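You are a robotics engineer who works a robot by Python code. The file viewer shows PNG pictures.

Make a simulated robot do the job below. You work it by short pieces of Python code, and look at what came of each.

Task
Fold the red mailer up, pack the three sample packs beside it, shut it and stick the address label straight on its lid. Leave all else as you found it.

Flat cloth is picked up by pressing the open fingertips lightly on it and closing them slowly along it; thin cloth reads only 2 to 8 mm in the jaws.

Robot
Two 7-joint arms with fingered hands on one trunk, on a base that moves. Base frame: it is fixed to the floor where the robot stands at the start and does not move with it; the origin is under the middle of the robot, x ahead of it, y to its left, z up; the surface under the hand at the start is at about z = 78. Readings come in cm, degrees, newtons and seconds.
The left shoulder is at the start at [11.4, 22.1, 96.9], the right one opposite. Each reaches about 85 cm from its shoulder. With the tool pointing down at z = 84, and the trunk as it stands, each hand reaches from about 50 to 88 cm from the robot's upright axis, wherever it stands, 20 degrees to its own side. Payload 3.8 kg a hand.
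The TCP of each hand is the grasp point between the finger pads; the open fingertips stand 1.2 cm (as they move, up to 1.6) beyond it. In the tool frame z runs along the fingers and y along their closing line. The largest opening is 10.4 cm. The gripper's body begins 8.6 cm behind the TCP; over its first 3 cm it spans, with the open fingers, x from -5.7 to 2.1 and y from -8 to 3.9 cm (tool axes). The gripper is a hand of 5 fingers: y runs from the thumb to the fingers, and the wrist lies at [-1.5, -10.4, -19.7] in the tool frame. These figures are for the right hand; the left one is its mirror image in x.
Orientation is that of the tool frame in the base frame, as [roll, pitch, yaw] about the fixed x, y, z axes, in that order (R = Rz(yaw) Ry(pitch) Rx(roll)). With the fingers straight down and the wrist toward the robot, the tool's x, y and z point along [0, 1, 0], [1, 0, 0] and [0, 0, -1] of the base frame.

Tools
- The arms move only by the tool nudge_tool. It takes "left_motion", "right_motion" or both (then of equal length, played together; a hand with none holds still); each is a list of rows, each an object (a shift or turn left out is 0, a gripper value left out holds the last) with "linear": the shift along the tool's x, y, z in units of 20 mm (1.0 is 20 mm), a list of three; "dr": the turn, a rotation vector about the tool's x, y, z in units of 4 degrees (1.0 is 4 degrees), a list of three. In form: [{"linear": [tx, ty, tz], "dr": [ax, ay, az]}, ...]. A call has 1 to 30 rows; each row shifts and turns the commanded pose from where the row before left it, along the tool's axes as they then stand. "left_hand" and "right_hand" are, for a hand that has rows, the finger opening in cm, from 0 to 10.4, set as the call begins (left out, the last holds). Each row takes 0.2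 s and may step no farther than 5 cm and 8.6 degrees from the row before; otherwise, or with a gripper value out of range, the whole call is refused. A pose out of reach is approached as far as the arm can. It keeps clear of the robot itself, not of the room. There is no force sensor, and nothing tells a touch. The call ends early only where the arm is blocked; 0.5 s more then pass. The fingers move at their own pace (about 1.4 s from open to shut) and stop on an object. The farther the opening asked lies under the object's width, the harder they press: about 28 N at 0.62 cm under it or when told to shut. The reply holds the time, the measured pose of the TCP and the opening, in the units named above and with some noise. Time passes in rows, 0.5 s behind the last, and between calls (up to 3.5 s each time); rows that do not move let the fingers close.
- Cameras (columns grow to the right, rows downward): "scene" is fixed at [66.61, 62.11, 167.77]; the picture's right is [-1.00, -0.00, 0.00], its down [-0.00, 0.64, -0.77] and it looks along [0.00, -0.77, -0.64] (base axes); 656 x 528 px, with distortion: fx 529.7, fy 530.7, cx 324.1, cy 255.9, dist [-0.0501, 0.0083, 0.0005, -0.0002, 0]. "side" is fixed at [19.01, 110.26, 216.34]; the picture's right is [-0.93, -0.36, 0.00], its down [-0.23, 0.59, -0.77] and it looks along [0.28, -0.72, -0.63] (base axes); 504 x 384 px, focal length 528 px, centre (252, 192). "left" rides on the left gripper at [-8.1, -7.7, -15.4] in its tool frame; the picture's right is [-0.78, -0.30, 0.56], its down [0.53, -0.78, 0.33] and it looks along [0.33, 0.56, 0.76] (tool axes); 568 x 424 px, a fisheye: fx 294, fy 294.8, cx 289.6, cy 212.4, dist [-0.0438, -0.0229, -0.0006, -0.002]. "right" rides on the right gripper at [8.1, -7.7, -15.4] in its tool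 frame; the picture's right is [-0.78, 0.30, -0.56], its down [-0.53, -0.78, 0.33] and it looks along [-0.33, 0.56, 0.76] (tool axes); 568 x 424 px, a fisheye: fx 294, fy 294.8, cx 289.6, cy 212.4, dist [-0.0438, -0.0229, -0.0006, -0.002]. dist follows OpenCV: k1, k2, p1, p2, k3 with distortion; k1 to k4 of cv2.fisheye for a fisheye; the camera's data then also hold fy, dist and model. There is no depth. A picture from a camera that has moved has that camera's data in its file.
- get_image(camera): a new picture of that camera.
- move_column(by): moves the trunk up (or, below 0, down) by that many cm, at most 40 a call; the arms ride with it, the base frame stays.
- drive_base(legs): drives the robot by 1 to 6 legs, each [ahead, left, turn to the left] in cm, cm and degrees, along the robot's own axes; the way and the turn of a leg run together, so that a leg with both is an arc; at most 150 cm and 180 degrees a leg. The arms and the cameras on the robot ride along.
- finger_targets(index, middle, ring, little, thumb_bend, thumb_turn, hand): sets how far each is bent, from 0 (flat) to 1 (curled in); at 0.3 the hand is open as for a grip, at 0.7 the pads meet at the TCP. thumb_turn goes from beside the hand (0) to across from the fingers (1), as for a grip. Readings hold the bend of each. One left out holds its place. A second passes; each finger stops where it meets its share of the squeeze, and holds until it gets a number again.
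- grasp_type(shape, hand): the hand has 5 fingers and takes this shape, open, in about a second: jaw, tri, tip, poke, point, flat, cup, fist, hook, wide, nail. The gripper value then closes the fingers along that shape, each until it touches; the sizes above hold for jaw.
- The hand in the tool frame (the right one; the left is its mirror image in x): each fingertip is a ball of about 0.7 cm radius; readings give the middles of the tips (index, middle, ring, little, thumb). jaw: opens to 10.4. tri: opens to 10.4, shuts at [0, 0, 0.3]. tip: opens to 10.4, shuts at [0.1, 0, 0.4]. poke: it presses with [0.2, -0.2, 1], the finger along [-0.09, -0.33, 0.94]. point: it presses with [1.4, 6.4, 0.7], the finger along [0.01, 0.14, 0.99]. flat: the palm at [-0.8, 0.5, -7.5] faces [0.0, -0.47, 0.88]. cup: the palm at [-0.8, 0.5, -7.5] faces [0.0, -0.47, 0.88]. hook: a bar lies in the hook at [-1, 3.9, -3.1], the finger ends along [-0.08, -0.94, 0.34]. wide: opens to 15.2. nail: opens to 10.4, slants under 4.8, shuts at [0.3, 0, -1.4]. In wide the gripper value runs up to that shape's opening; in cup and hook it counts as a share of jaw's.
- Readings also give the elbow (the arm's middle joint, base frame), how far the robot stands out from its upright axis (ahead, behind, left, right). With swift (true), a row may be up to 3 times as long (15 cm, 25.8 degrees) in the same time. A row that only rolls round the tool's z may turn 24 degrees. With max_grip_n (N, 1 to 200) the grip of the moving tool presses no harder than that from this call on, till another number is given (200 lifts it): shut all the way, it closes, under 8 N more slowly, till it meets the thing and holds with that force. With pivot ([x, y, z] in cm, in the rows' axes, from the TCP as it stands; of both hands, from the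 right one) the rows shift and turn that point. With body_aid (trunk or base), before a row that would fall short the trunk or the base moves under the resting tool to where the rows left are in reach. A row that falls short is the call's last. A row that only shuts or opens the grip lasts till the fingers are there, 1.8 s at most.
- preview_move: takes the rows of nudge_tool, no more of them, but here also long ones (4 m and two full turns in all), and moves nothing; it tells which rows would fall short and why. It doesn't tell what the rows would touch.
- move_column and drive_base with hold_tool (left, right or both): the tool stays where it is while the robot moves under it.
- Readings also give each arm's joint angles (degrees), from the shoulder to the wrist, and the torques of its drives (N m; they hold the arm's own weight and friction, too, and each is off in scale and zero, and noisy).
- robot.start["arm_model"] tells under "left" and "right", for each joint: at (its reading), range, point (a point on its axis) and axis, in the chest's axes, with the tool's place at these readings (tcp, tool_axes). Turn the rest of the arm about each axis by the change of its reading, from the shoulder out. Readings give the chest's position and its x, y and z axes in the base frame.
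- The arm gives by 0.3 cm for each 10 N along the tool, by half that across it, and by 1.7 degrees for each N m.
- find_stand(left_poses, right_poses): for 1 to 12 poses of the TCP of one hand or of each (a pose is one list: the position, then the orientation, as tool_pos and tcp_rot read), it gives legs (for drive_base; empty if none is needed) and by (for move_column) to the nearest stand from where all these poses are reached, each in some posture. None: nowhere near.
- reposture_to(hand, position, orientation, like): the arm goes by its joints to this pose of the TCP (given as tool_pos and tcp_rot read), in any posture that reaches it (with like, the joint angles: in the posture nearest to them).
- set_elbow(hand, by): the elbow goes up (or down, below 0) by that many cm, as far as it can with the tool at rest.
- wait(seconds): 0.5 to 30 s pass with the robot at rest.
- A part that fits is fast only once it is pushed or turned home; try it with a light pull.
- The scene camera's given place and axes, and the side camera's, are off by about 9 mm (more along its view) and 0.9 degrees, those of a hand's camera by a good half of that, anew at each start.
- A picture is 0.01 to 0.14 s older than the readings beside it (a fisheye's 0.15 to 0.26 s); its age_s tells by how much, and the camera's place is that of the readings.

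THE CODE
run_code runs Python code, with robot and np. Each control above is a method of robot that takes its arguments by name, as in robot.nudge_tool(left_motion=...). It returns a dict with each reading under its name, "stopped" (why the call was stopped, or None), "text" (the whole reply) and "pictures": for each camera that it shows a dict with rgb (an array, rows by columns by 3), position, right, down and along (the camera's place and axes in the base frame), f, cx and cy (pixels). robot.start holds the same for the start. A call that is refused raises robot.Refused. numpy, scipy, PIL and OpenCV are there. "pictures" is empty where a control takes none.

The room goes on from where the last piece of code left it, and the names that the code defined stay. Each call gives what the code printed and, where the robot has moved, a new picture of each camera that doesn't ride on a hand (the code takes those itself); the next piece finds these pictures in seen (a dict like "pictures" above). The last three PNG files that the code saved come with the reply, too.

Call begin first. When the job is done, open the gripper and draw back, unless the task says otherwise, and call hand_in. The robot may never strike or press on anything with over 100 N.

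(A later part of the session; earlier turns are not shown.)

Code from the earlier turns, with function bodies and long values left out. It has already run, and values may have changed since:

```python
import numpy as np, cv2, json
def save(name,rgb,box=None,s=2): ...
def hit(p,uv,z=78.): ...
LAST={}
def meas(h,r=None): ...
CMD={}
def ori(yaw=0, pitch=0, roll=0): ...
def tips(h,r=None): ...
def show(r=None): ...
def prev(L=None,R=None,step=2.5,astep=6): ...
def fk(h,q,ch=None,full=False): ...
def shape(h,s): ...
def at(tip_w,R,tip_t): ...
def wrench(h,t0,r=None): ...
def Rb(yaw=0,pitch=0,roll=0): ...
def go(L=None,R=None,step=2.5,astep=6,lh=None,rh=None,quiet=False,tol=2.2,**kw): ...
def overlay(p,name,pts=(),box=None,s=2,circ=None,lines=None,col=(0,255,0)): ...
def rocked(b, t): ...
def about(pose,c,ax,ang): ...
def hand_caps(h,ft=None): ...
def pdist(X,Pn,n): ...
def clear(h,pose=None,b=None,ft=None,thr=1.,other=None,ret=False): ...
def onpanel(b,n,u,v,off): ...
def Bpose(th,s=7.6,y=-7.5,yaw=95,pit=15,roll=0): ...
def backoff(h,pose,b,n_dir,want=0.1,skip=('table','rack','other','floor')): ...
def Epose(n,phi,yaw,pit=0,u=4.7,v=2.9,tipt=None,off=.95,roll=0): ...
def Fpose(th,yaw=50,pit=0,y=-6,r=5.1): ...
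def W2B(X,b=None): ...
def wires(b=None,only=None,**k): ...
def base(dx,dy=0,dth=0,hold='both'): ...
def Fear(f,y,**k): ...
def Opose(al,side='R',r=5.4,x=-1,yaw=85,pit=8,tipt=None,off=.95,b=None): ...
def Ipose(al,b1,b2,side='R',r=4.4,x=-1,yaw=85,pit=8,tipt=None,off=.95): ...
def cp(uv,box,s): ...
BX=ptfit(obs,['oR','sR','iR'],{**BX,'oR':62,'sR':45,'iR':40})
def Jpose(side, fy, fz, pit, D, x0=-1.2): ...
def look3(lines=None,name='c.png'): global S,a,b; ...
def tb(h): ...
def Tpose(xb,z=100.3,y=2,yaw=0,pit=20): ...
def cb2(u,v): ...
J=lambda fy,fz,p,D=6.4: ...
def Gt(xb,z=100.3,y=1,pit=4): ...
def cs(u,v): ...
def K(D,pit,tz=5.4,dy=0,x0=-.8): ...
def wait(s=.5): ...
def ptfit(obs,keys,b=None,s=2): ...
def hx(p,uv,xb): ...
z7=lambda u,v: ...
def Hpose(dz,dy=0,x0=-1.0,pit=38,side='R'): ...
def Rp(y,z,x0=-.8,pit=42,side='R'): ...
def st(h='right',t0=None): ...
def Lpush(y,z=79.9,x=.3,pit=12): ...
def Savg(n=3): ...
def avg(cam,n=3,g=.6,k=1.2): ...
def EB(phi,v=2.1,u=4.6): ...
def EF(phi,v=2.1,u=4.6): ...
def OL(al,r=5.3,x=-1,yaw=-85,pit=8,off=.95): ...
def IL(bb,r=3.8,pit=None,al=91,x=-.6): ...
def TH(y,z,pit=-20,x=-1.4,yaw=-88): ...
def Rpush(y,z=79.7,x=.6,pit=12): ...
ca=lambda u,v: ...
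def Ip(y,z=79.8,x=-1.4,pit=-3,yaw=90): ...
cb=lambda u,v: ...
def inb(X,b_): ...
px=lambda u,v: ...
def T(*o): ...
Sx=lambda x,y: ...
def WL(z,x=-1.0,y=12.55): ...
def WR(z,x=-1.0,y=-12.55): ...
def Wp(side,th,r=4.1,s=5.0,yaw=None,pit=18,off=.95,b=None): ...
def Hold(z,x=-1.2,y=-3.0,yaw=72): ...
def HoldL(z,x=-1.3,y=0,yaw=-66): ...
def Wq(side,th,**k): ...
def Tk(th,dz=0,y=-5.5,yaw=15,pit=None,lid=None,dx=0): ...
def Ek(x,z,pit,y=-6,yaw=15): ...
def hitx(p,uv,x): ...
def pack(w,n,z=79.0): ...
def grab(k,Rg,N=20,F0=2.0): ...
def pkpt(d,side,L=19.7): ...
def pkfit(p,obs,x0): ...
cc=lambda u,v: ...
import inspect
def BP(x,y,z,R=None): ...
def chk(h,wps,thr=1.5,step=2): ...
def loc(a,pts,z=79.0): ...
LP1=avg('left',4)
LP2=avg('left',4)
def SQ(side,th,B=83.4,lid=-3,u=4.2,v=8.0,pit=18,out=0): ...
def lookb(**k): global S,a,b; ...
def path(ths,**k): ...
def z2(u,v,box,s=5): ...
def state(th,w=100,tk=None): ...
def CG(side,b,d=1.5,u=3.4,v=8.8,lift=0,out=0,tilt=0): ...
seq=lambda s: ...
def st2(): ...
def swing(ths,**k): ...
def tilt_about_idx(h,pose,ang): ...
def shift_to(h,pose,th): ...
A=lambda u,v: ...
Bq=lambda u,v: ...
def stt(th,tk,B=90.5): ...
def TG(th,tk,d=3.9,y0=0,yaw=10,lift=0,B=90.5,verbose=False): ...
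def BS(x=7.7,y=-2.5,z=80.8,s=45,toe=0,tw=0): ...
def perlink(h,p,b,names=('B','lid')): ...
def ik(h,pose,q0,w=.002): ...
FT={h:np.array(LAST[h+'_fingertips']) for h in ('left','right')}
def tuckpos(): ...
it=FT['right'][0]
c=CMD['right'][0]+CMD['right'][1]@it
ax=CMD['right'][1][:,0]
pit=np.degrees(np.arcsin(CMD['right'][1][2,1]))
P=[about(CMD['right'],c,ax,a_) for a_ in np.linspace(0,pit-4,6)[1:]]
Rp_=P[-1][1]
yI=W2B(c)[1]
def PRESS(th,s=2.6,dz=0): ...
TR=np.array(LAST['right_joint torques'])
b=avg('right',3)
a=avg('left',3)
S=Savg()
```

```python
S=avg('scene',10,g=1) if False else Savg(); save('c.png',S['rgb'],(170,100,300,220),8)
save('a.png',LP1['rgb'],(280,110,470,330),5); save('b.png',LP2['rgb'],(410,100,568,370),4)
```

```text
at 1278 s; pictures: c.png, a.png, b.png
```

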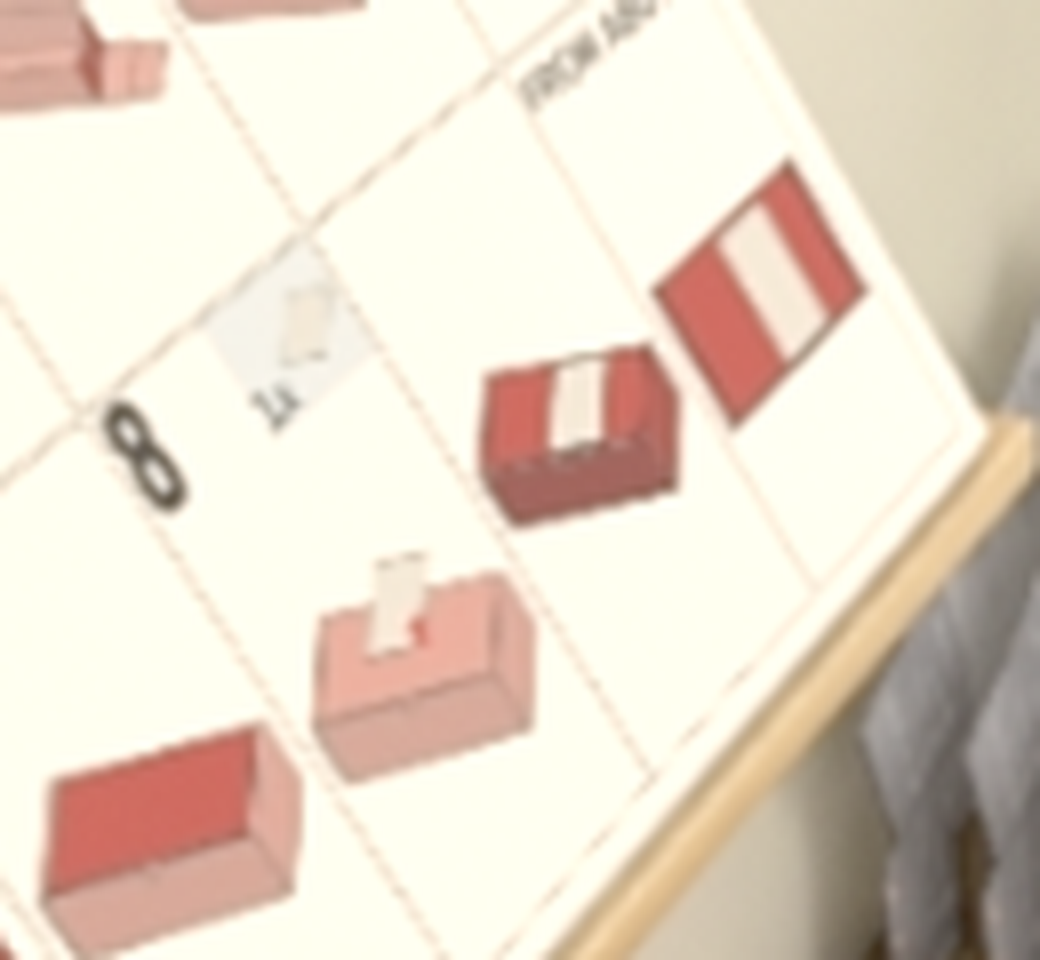

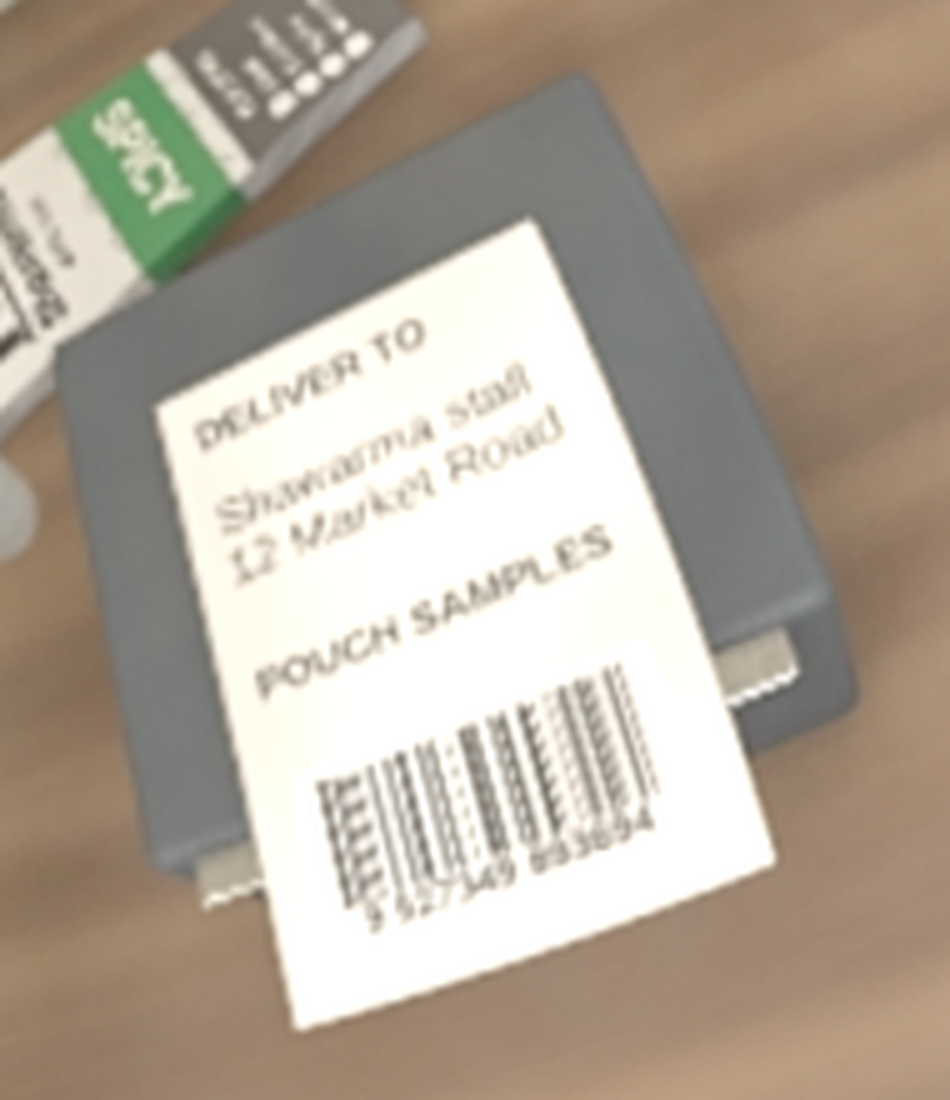

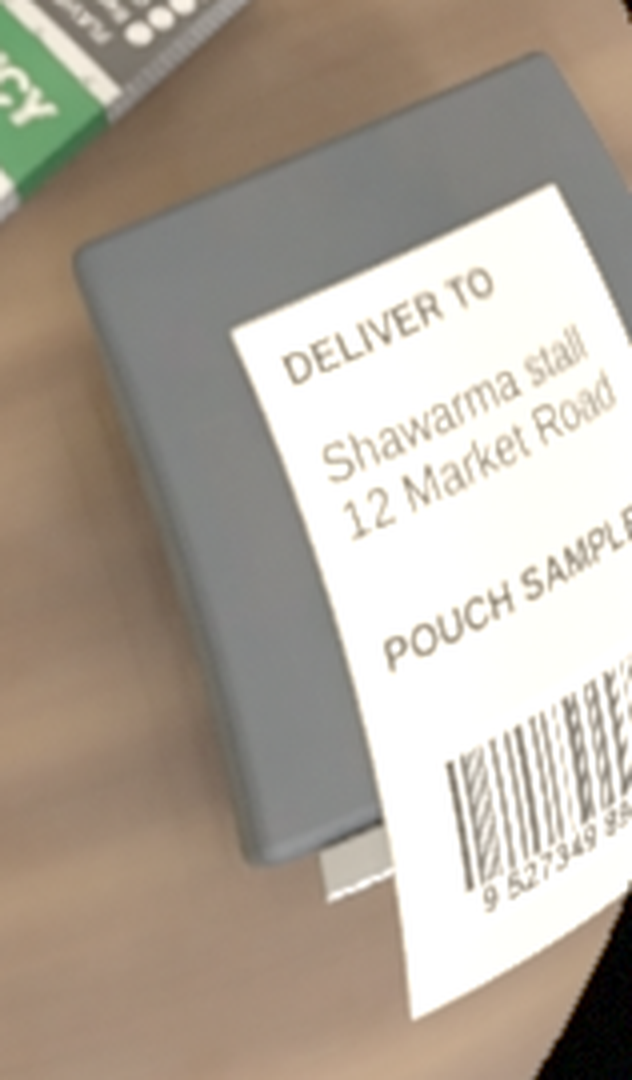

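```python
src=np.float32([[654,290],[790,158],[866,291],[735,428]]); dst=np.float32([[6.6,12.9],[6.6,-12.9],[-6.6,-12.9],[-6.6,12.9]])
Hh=cv2.getPerspectiveTransform(src,dst)
print(cv2.perspectiveTransform(np.float32([[[717,241],[761,202],[828,317],[784,360]]]),Hh).round(1))
f1=lambda u,v:np.array([280+u/5-.5,110+v/5-.5]); f2=lambda u,v:np.array([410+u/4-.5,100+v/4-.5])
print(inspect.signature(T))
for n,u1,u2 in [('far-left',(156,406),(231,330)),('far-right',(531,218),(555,183)),('near-left',(297,1030),(413,1019)),('blade-left',(205,908),(329,903)),('disp far-left',(57,352),(75,255)),('disp near-left',(157,867),(252,862))]:
    print(n,T((LP1,f1(*u1)),(LP2,f2(*u2))))
for z in (85.,85.4):
    print(z,[hit(LP1,f1(*u),z).round(2).tolist() for u in [(156,406),(531,218),(775,861),(297,1030)]])
```

```text
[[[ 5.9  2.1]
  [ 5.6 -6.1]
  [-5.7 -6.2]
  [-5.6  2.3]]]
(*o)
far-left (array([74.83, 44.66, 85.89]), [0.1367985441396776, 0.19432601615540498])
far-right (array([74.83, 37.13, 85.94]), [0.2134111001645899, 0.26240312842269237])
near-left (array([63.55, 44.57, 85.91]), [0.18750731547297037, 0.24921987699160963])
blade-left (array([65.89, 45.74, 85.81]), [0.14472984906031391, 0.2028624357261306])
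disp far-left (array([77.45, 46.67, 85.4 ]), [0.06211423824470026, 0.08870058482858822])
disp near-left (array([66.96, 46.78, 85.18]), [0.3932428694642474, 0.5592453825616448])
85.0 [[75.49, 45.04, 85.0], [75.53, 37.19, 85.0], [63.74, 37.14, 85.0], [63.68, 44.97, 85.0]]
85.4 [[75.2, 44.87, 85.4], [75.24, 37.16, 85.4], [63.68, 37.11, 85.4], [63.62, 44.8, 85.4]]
at 1278 s; pictures: none, as the robot has not moved
```

```python
BX.update(B=90,lid=91,tuck=89,wL=89,wR=89)
go(R=(np.array([56,-14,97.]),Rb(25,4)),step=2.5,quiet=True)
wl=[BS(10.5,-2.5,82.5,tw=7),BS(10.5,8,87,s=30,tw=7),BS(6,14,93,s=15,tw=7),(np.array([60,22,96.]),Rb(-45,25)),(np.array([60,30,96.]),ori(-10,25))]
chk('left',wl,thr=1.5,step=1); r=prev(L=wl,step=3.5,astep=8)
```

```text
{}
every row is in reach
left fingertips at the last pose, as now bent (base frame): [[72.7, 2.2, 102.3], [74.8, 3.6, 102.3], [75.1, 6.0, 102.5], [74.0, 9.2, 102.4], [67.3, 2.0, 102.7]]
at 1280 s; pictures: scene, side
```

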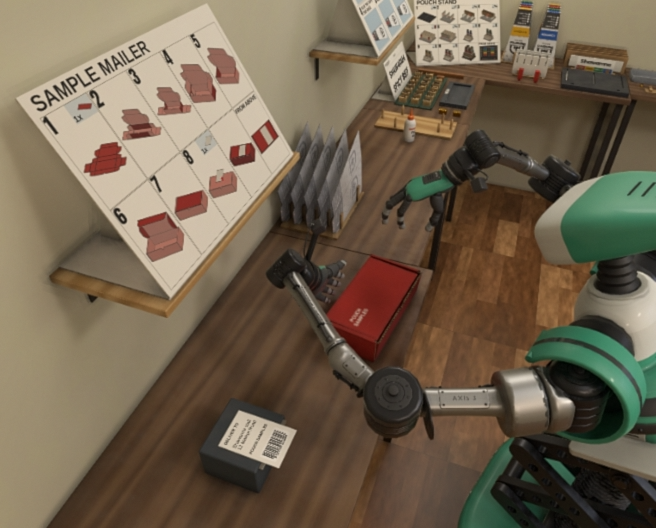

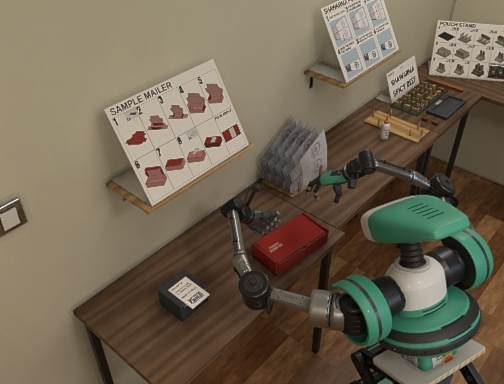

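```python
go(L=wl[:3],step=2)
base(-2,0,18)
go(L=wl[3:],step=2.5)
shape('left','tri'); go(L=CMD['left'],lh=3.5,quiet=True); wait(1.5)
print(np.array(LAST['left_fingertips']).round(2).tolist()); print(hand_caps('left'))
```

```text
left [62.41 19.44 95.16]  err [-0.01  0.2   0.05] ang 0.6 gap 0.01 q [92.2, 66.3, -54.9, 64.2, 151.3, -104.5, 6.2]
right [ 55.95 -14.07  97.05]  err [-0.05 -0.07  0.05] ang 0.4 gap 4.37 q [114.6, 33.2, -61.0, 105.9, 76.8, -85.2, 34.4]
chest [ 9.58  3.76 98.4 ] [3.34, 2.88, -22.9]
left [60.04 30.09 96.11]  err [0.04 0.09 0.11] ang 0.5 gap 0.01 q [95.8, 87.8, -49.7, 128.6, 68.2, -58.5, 40.7]
right [ 55.97 -13.59  97.11]  err [-0.02  0.    0.01] ang 0.0 gap 4.37 q [110.7, 55.7, -54.7, 115.6, 79.8, -88.3, 35.4]
[[-0.85, 2.35, 0.4], [0.83, 2.38, 0.45], [2.61, -0.72, -5.44], [3.64, -0.82, -6.23], [0.04, -2.54, 0.27]]
[(array([-1.  ,  1.8 , -8.26]), array([-0.93,  4.36, -4.08]), 0.95, 'idx1'), (array([-0.93,  4.36, -4.08]), array([-0.88,  3.82, -1.23]), 0.85, 'idx2'), (array([-0.88,  3.82, -1.23]), array([-0.85,  2.35,  0.4 ]), 0.75, 'idx3'), (array([ -0.35,  -3.6 , -12.  ]), array([-1.  ,  1.12, -8.68]), 1.65, 'palm'), (array([ 1.1,  2.4, -7.9]), array([ 0.96,  4.97, -3.69]), 0.95, 'mid1'), (array([ 0.96,  4.97, -3.69]), array([ 0.87,  4.14, -0.9 ]), 0.85, 'mid2'), (array([ 0.87,  4.14, -0.9 ]), array([0.83, 2.38, 0.45]), 0.75, 'mid3'), (array([  1.23,  -3.6 , -12.  ]), array([ 1.1 ,  1.72, -8.32]), 1.65, 'palm'), (array([ 3.1 ,  1.89, -8.21]), array([ 2.73,  2.85, -3.32]), 0.95, 'ring1'), (array([ 2.73,  2.85, -3.32]), array([ 2.46, -0.1 , -3.29]), 0.85, 'ring2'), (array([ 2.46, -0.1 , -3.29]), array([ 2.61, -0.72, -5.44]), 0.75, 'ring3'), (array([  2.73,  -3.6 , -12.  ]), array([ 3.1 ,  1.21, -8.63]), 1.65, 'palm'), (array([ 4.8 ,  0.53, -9.04]),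 array([ 3.81,  2.88, -4.96]), 0.95, 'lit1'), (array([ 3.81,  2.88, -4.96]), array([ 3.17,  0.17, -4.37]), 0.85, 'lit2'), (array([ 3.17,  0.17, -4.37]), array([ 3.64, -0.82, -6.23]), 0.75, 'lit3'), (array([  4. ,  -3.6, -12. ]), array([ 4.8 , -0.15, -9.46]), 1.65, 'palm'), (array([-0.6, -2.6, -9.4]), array([-1.1 , -4.05, -5.26]), 1.5, 'th1'), (array([-1.1 , -4.05, -5.26]), array([-0.68, -3.69, -1.59]), 1.0, 'th2'), (array([-0.68, -3.69, -1.59]), array([ 0.04, -2.54,  0.27]), 0.8, 'th3'), (array([  1.5,  -6.8, -15. ]), array([  1.5,  -8.5, -17.2]), 3.3, 'wrist'), (array([  1.5, -10.4, -19.7]), array([  1.5, -10.5, -19.8]), 4.6, 'wristj'), (array([  1.5,  -9. , -17.5]), array([ -8.1,  -8.2, -16. ]), 0.7, 'cam'), (array([ -8.3,  -8.2, -16. ]), array([ -8.4,  -8.3, -16.1]), 2, 'cam')]
at 1296 s; pictures: scene, side
```

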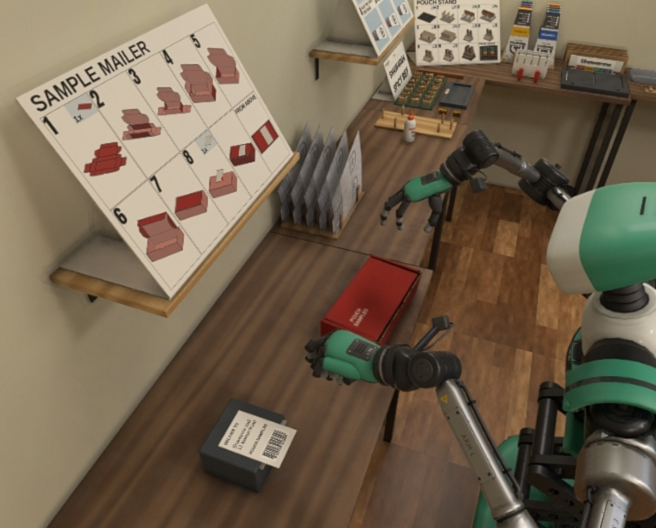

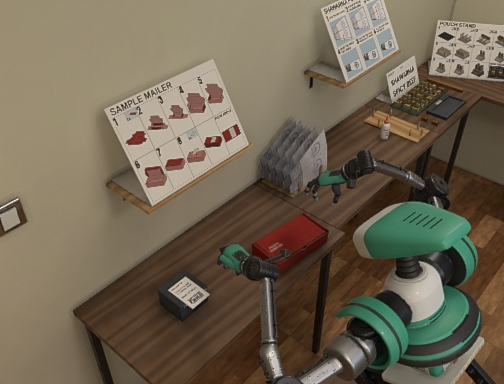

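```python
for pit in (90,85,80,75,70):
    p=(np.array([64.3,40.85,85.8]),ori(0,pit)); print(pit,clear('left',p,thr=3))
print(LAST['left_joint angles'])
for name,p in [('pick',(np.array([64.3,40.85,85.8]),ori(0,76))),('pre',(np.array([58,40.85,87]),ori(0,76))),('up',(np.array([61,40.85,93]),ori(0,72))),('mid',(np.array([58,20,93]),ori(-3,72))),('place',(np.array([57,-3.3,87.8]),ori(-6,72)))]:
    for q0 in ([100,60,-50,110,60,-30,40],[100,60,-50,110,-120,30,-140],[100,60,-50,110,0,30,100]):
        q,e=ik('left',p,q0); print(name,q.round(),round(e,2),fk('left',q,full=True)[2][3].round())
r=prev(L=[(np.array([58,38,94]),ori(0,55)),(np.array([58,40.85,87]),ori(0,76)),(np.array([64.3,40.85,85.8]),ori(0,76)),(np.array([61,40.85,93]),ori(0,72)),(np.array([58,20,93]),ori(-3,72)),(np.array([57,-3.3,87.8]),ori(-6,72))],step=3.5,astep=8)
```

```text
90 {'labelbox': (1.3, 'th3'), 'table': (-1.2, 'wrist'), 'label': (-0.1, 'th3')}
85 {'labelbox': (1.6, 'th3'), 'table': (0.0, 'wrist'), 'label': (-0.0, 'th3')}
80 {'labelbox': (1.8, 'th3'), 'table': (1.3, 'wrist'), 'label': (-0.1, 'th3')}
75 {'labelbox': (2.0, 'th3'), 'table': (2.7, 'wrist'), 'label': (-0.1, 'th3')}
70 {'labelbox': (2.2, 'th3'), 'label': (-0.1, 'th3')}
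[95.8, 87.7, -49.7, 128.5, 68.3, -58.5, 40.4]
pick [ 71.  93. -80. 119. -70. -60. 147.] 0.01 [17. 55. 97.]
pick [ 162.  124. -145.  119. -129.  -11. -170.] 5.25 [ 8. 51. 84.]
pick [ 72.  93. -81. 119. 110.  60. -33.] 0.01 [17. 55. 96.]
pre [ 71. 105. -86. 130. -73. -64. 149.] 0.01 [ 12.  55. 100.]
pre [ 165.  145. -145.  130. -143.   -5. -170.] 1.97 [ 3. 44. 77.]
pre [ 75. 105. -89. 130. 107.  63. -31.] 0.01 [ 12.  55. 100.]
up [ 90. 107. -87. 132. -58. -46. 140.] 0.01 [10. 55. 99.]
up [ 168.  132. -139.  131. -162.    8. -139.] 2.41 [ 7. 49. 81.]
up [ 91. 107. -88. 132. -58. -46. 140.] 0.0 [10. 55. 99.]
mid [ 68.  72. -69. 142. -50. -71. 102.] 2.07 [24. 52. 90.]
mid [  12.   21.    6.  142. -162.   20. -170.] 4.42 [13. 37. 70.]
mid [ 64.  72. -65. 142. -50. -70. 101.] 2.07 [24. 52. 89.]
place [ 76.  23. -86. 122. -52. -90.  81.] 0.0 [38. 33. 81.]
place [ 148.  -10. -137.  122. -162.  113.  -32.] 0.01 [ 38.  17. 112.]
place [ 56.  19. -71. 122. -63. -75.  72.] 0.0 [32. 32. 74.]
left hand would fall short: row 17, 18, 19 (row 17: joint 4 at its end (1 is at the shoulder); short by 3.2 cm and 0.0 degrees; another posture of the arm reaches the last pose; with body_aid the robot looks for a place from which the rows are in reach)
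left fingertips at the last pose, as now bent (base frame): [[52.9, -24.3, 89.9], [53.7, -22.8, 89.9], [48.5, -18.5, 88.8], [48.4, -17.1, 88.9], [51.9, -22.9, 85.3]]
at 1296 s; pictures: scene, side
```

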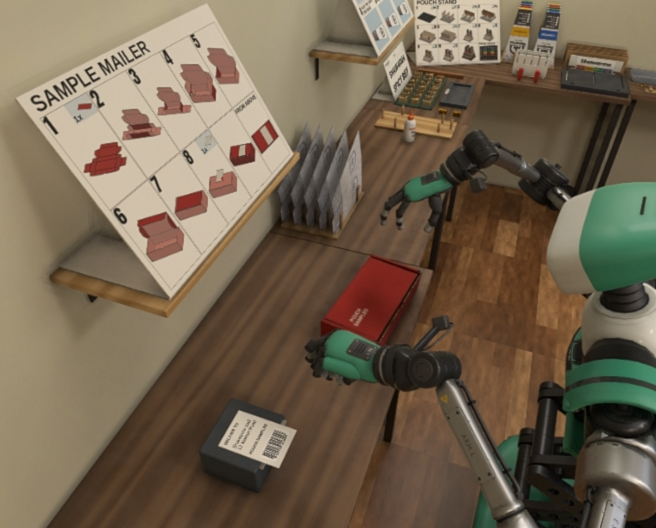

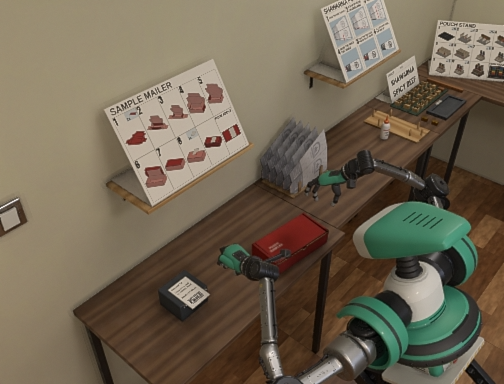

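```python
base(-10)
show()
r=prev(L=[(np.array([58,38,94]),ori(0,55)),(np.array([58,40.85,87]),ori(0,76)),(np.array([64.3,40.85,85.8]),ori(0,76)),(np.array([61,40.85,93]),ori(0,72)),(np.array([58,20,93]),ori(-3,72)),(np.array([57,-3.3,87.8]),ori(-6,72))],step=3.5,astep=8)
go(L=(np.array([62,42,93]),ori(0,20)),step=2.5)
LP3=avg('left',4); overlay(LP3,'a.png')
go(L=(np.array([58,40.85,92]),ori(0,50)),step=2.5)
LP4=avg('left',4); overlay(LP4,'b.png'); print(LAST['left_elbow'])
```

```text
chest [-0.41  4.21 98.45] [-6.15, 7.0, -22.7]
left [60.2  29.94 96.04]  err [-0.  0.  0.] ang 0.0 gap 3.45 q [100.0, 68.9, -55.4, 107.8, 61.9, -59.7, 33.0]
right [ 56.06 -13.45  97.01]  err [ 0. -0.  0.] ang 0.0 gap 4.37 q [111.4, 43.6, -57.8, 92.9, 73.8, -84.6, 23.5]
every row is in reach
left fingertips at the last pose, as now bent (base frame): [[52.8, -24.1, 90.0], [53.6, -22.6, 90.0], [48.4, -18.3, 88.9], [48.4, -16.9, 89.0], [51.8, -22.7, 85.4]]
left [61.88 42.31 92.99]  err [-0.12  0.31 -0.01] ang 0.2 gap 3.45 q [96.5, 73.4, -53.9, 95.6, 65.5, -59.1, 24.9]
right [ 56.05 -13.45  97.02]  err [-0.01 -0.01  0.01] ang 0.0 gap 4.37 q [111.4, 43.6, -57.8, 92.9, 73.8, -84.6, 23.5]
left [57.95 40.92 91.95]  err [-0.05  0.07 -0.05] ang 0.4 gap 3.45 q [82.4, 95.9, -62.8, 121.2, 2.4, -28.0, 90.9]
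right [ 56.06 -13.44  97.02]  err [-0.    0.    0.01] ang 0.0 gap 4.37 q [111.4, 43.6, -57.8, 92.9, 73.8, -84.6, 23.5]
[24.71, 50.16, 98.54]
at 1303 s; pictures: scene, side, a.png, b.png
```

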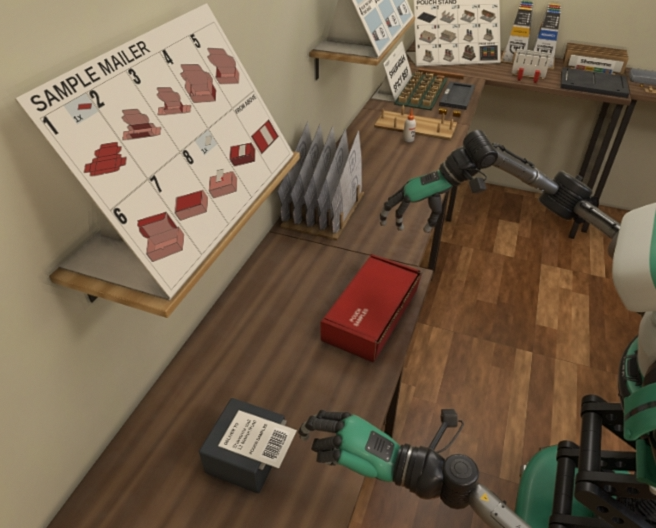

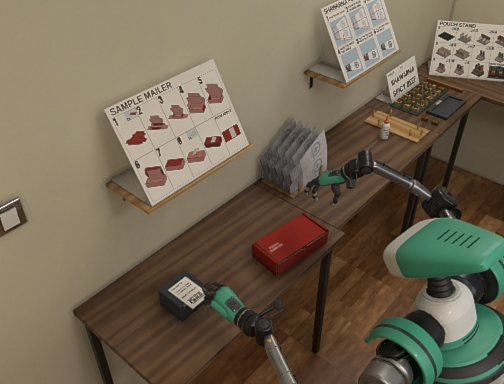

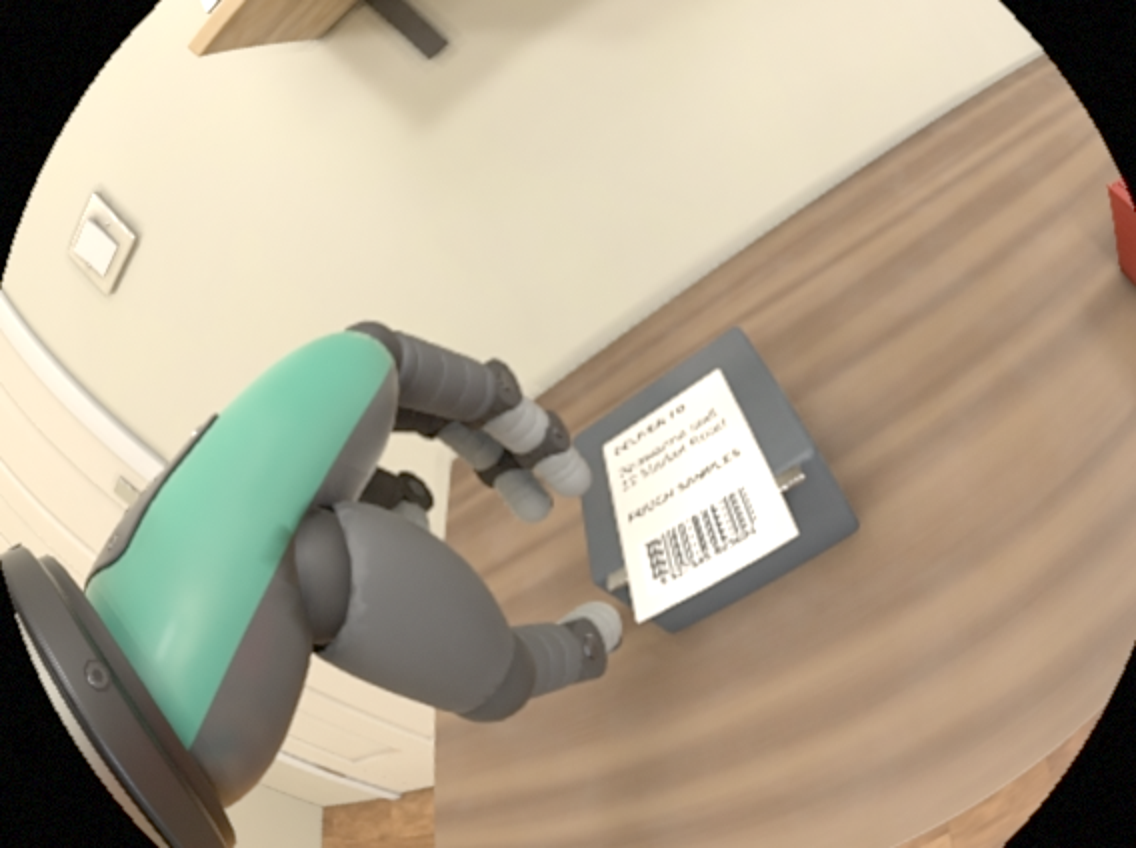

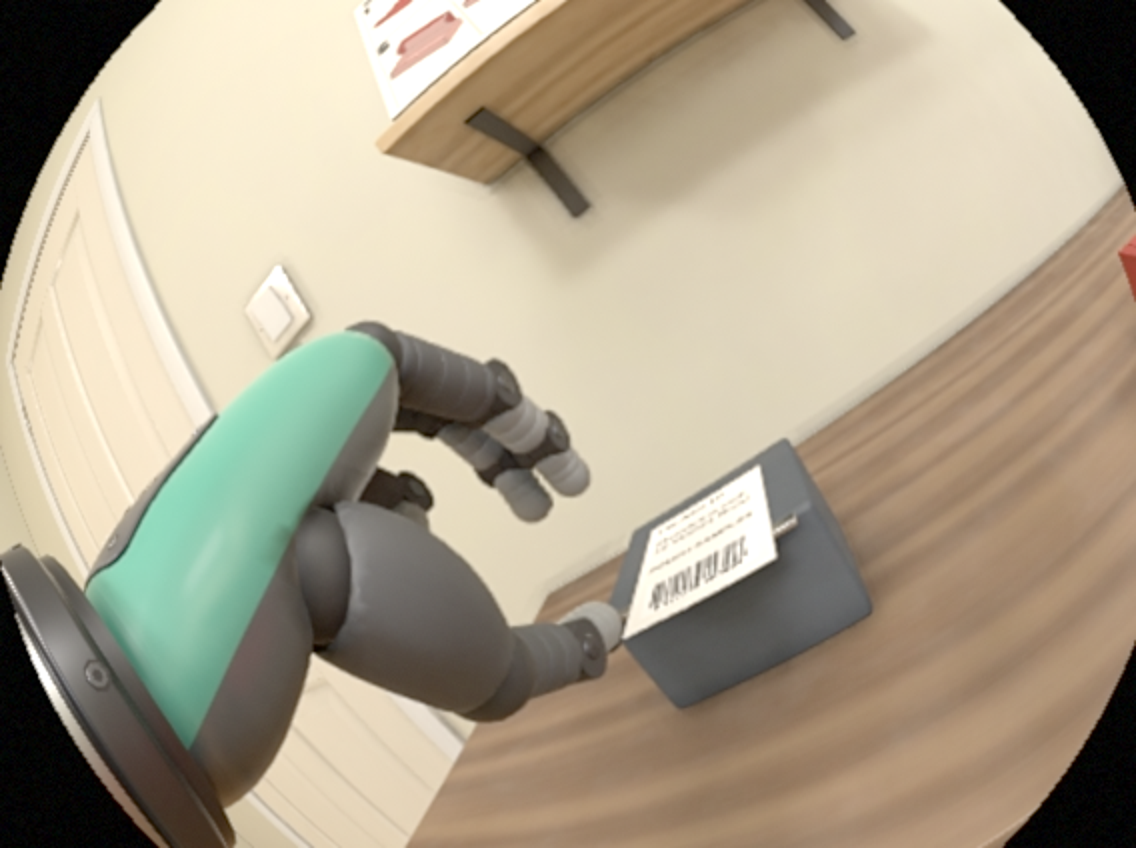

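```python
go(L=[(np.array([58,40.85,88.5]),ori(0,68)),(np.array([59.3,40.85,86.5]),ori(0,77))],step=1.5,astep=4)
LP5=avg('left',4); overlay(LP5,'c.png',tips('left')); print(LAST['left_elbow'])
save('a.png',LP3['rgb'],(280,160,440,320),6); save('b.png',LP4['rgb'],(290,210,450,370),6)
```

```text
left [59.37 40.95 86.59]  err [0.07 0.1  0.09] ang 0.5 gap 3.45 q [75.8, 85.2, -80.1, 110.0, -68.9, -54.6, 146.6]
right [ 56.07 -13.44  97.02]  err [0.01 0.01 0.01] ang 0.0 gap 4.37 q [111.4, 43.6, -57.8, 92.9, 73.8, -84.6, 23.5]
[28.78, 47.82, 94.4]
at 1305 s; pictures: scene, side, c.png, a.png, b.png
```

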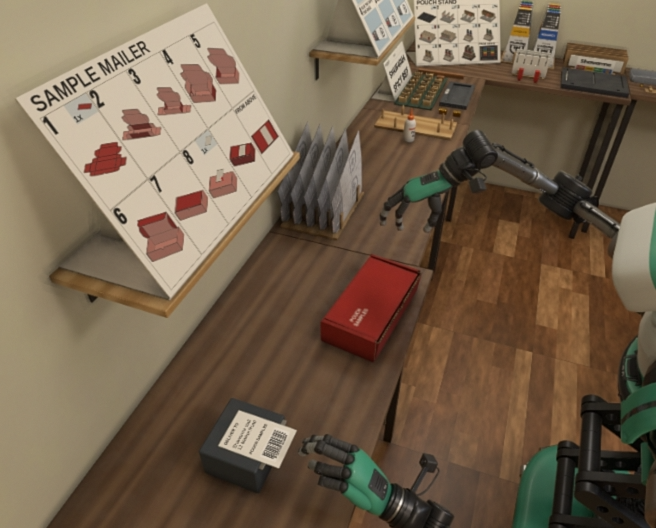

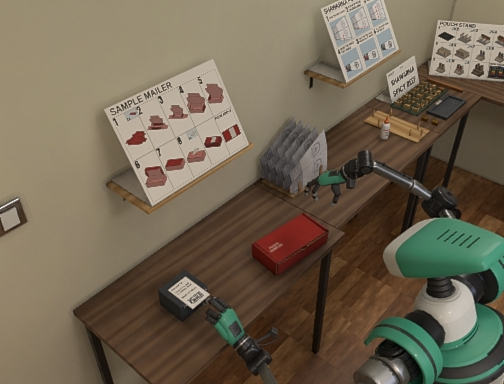

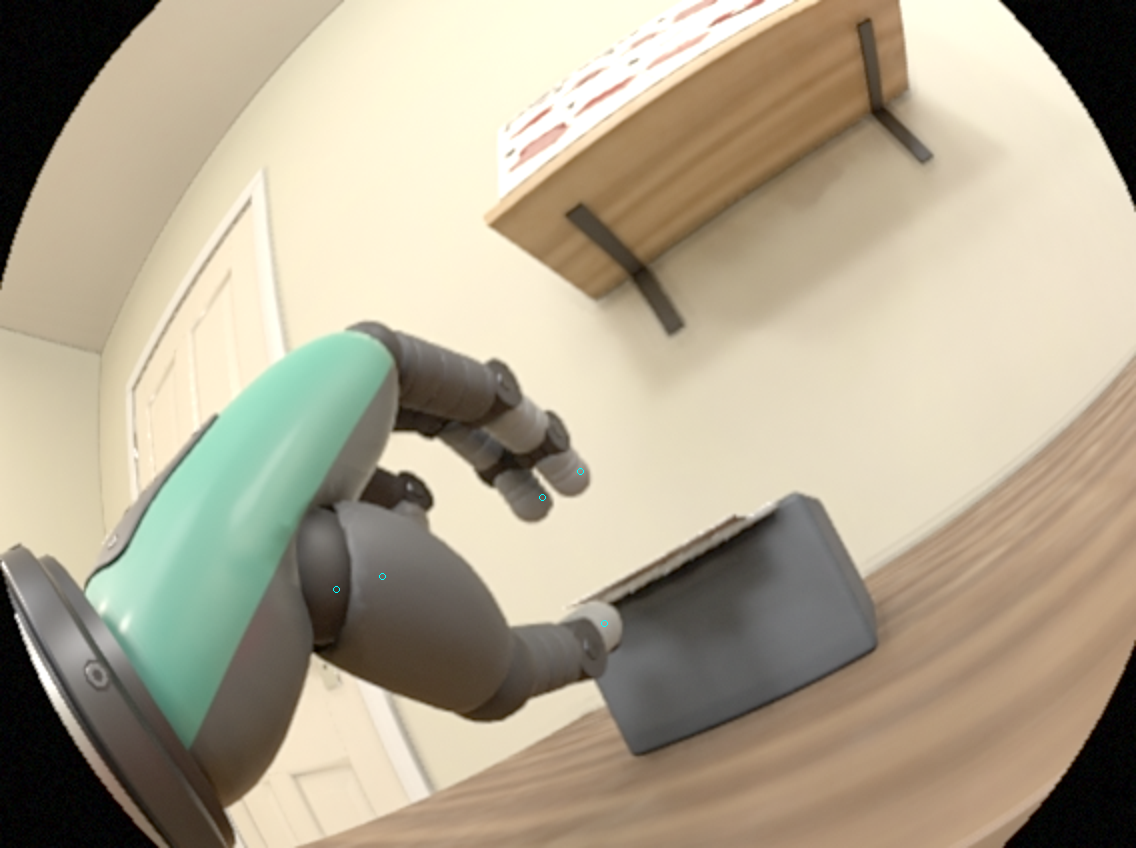

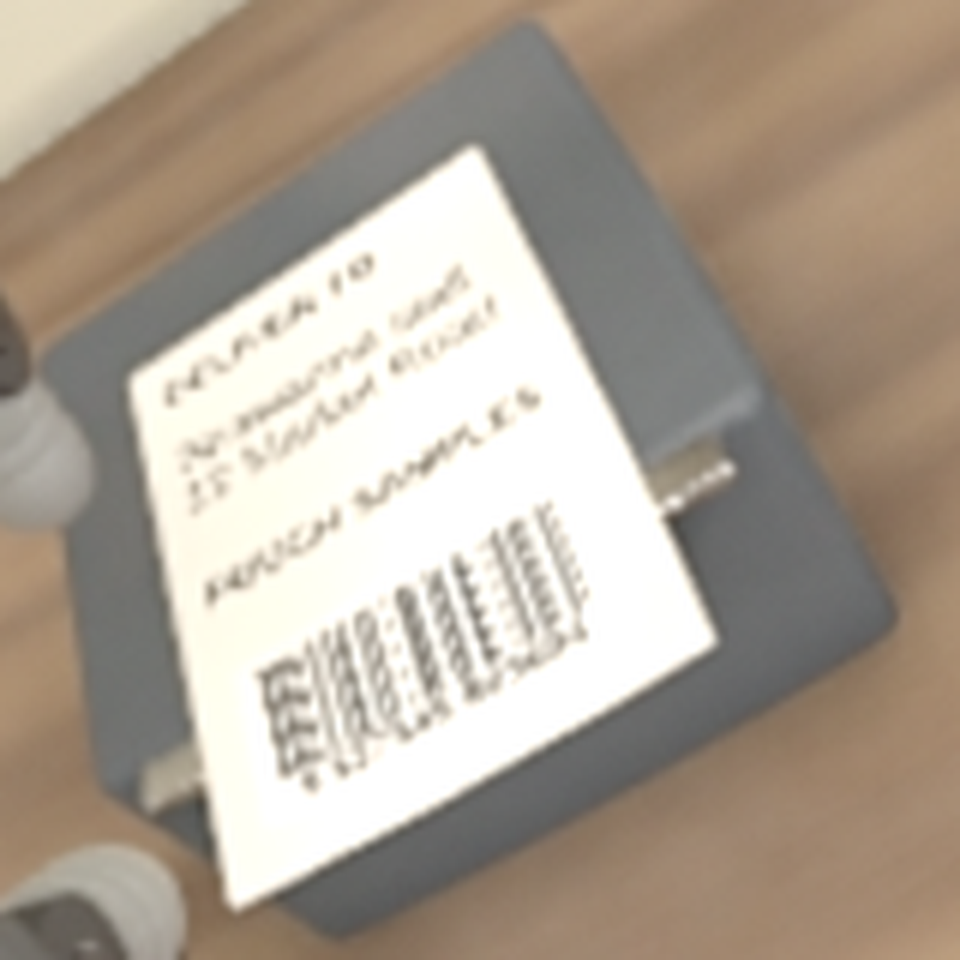

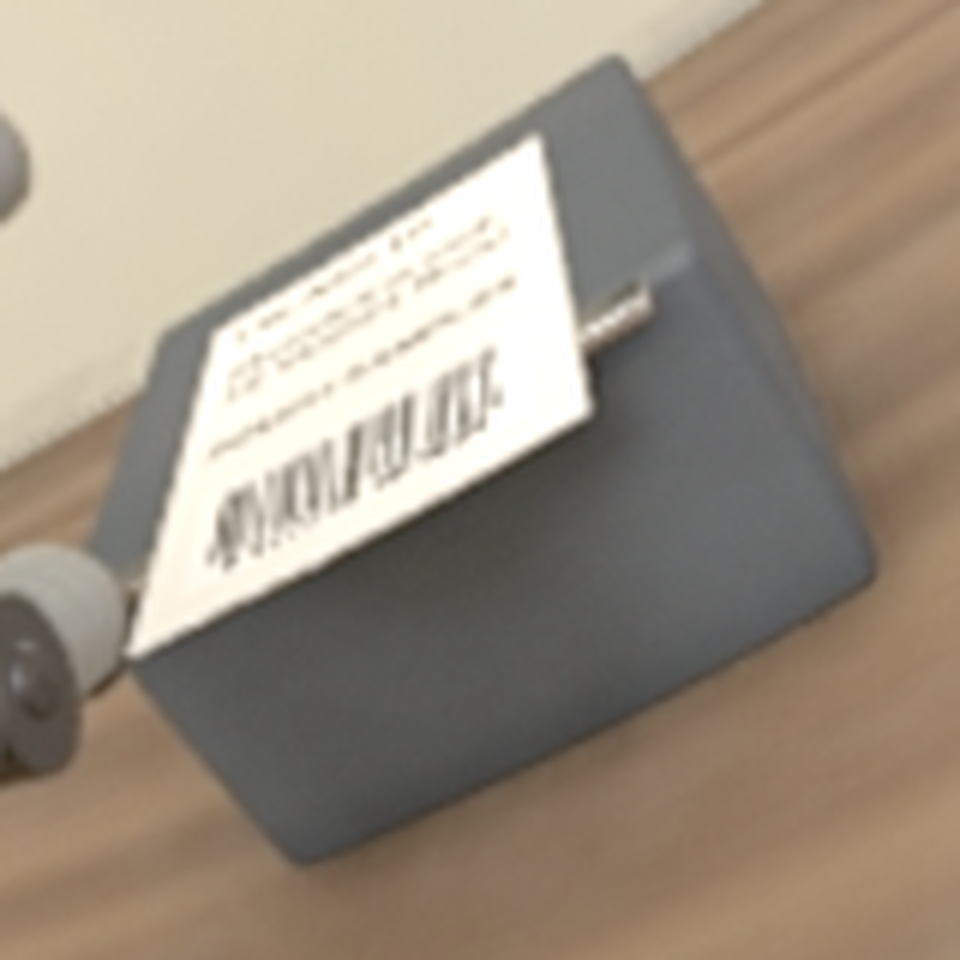

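```python
f3=lambda u,v:np.array([280+u/6-.5,160+v/6-.5]); f4=lambda u,v:np.array([290+u/6-.5,210+v/6-.5])
LC={}
LC['fl']=T((LP1,f1(156,406)),(LP2,f2(231,330)),(LP3,f3(128,378)),(LP4,f4(216,326)))
LC['fr']=T((LP1,f1(531,218)),(LP2,f2(555,183)),(LP3,f3(478,145)),(LP4,f4(540,131)))
LC['nr']=T((LP1,f1(775,861)),(LP3,f3(718,641)),(LP4,f4(594,415)),(LP5,px(737,516)))
LC['nl']=T((LP1,f1(297,1030)),(LP2,f2(413,1019)),(LP3,f3(234,912)),(LP4,f4(126,660)))
LC['blade r']=T((LP1,f1(797,672)),(LP3,f3(735,467)),(LP4,f4(650,308)),(LP5,px(776,505)))
for n,v in LC.items(): print(n,v[0].round(2),np.round(v[1],2))
print('3,4,5 only',T((LP3,f3(718,641)),(LP4,f4(594,415)),(LP5,px(737,516))))
save('a.png',LP5['rgb'],(260,220,420,340),6)
L4=[LC[n][0] for n in ('fl','fr','nr','nl','fl')]
overlay(LP5,'b.png',[],(260,220,420,340),6,lines=[np.array(L4)])
```

```text
fl [74.83 44.58 85.92] [0.62 1.19 0.58 1.12]
fr [74.89 37.01 85.86] [1.48 0.91 0.78 1.56]
nr [63.71 37.01 85.49] [1.55 0.43 1.46 0.83]
nl [63.53 44.58 85.68] [1.3  0.8  0.54 0.27]
blade r [66.18 35.87 85.34] [1.06 1.22 1.1  1.27]
3,4,5 only (array([63.75, 36.98, 85.48]), [0.5102836944879565, 1.0915259951637033, 0.9268892994374177])
at 1305 s; pictures: a.png, b.png
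```

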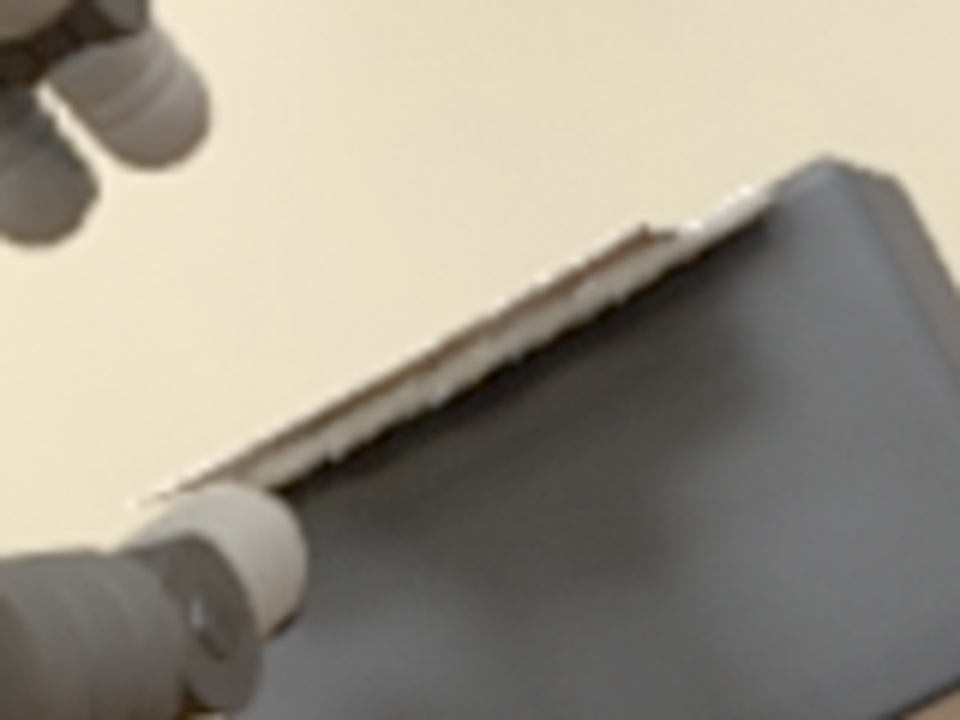

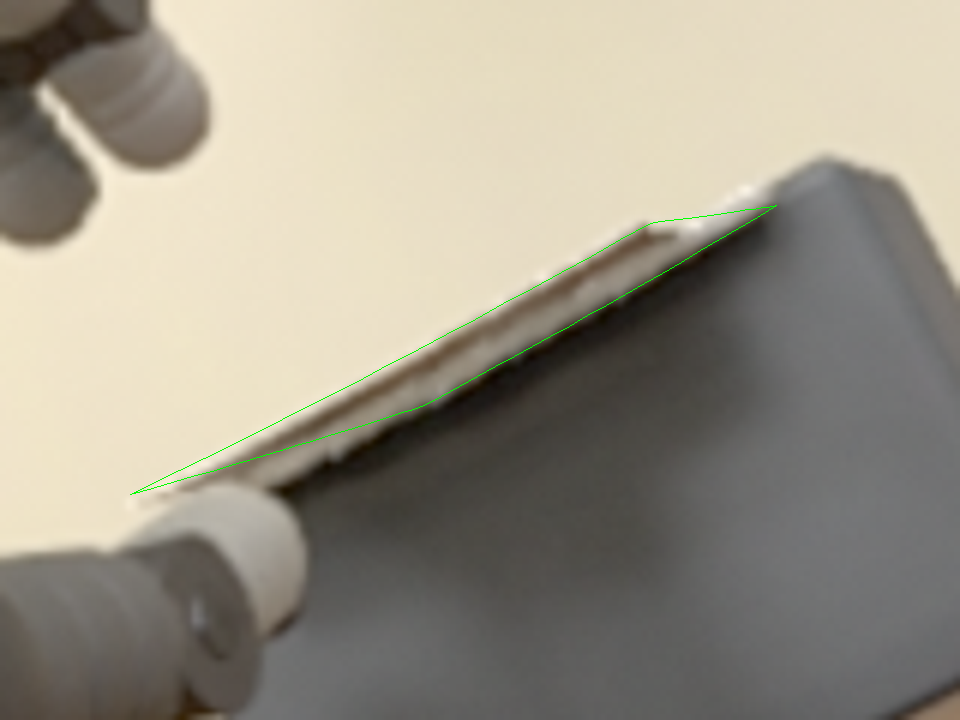

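```python
Rl=ori(0,79); PINCH=np.array([0,0,.35])
def LG(x=64.85,y=40.8,z=85.5,R=None): return at([x,y,z],Rl if R is None else R,PINCH)
print(clear('left',LG(),thr=2))
go(L=[LG(61.5,z=85.6),LG()],step=.6,quiet=True); wait(.4)
go(L=CMD['left'],lh=1.2,max_grip_n=8,quiet=True); wait(.8); show()
print(tips('left').round(2))
a=avg('left',3); overlay(a,'a.png',tips('left'),(220,180,420,340),5)
S=Savg(); save('c.png',S['rgb'],(190,390,340,500),6)
```

```text
{'labelbox': (1.6, 'th3'), 'table': (1.3, 'wrist'), 'label': (0.2, 'th3')}
left [64.66 40.87 85.54]  err [ 0.15  0.07 -0.03] ang 0.5 gap 1.19 q [79.9, 74.3, -82.6, 96.1, -72.3, -53.8, 150.3]
right [ 56.06 -13.44  97.01]  err [-0.  0.  0.] ang 0.0 gap 4.37 q [111.0, 43.6, -58.0, 92.9, 73.7, -84.3, 23.5]
[[65.32 40.07 86.78]
 [65.29 41.74 86.76]
 [59.12 43.41 85.88]
 [58.44 44.58 85.91]
 [64.65 40.92 84.07]]
at 1310 s; pictures: scene, side, a.png, c.png
```

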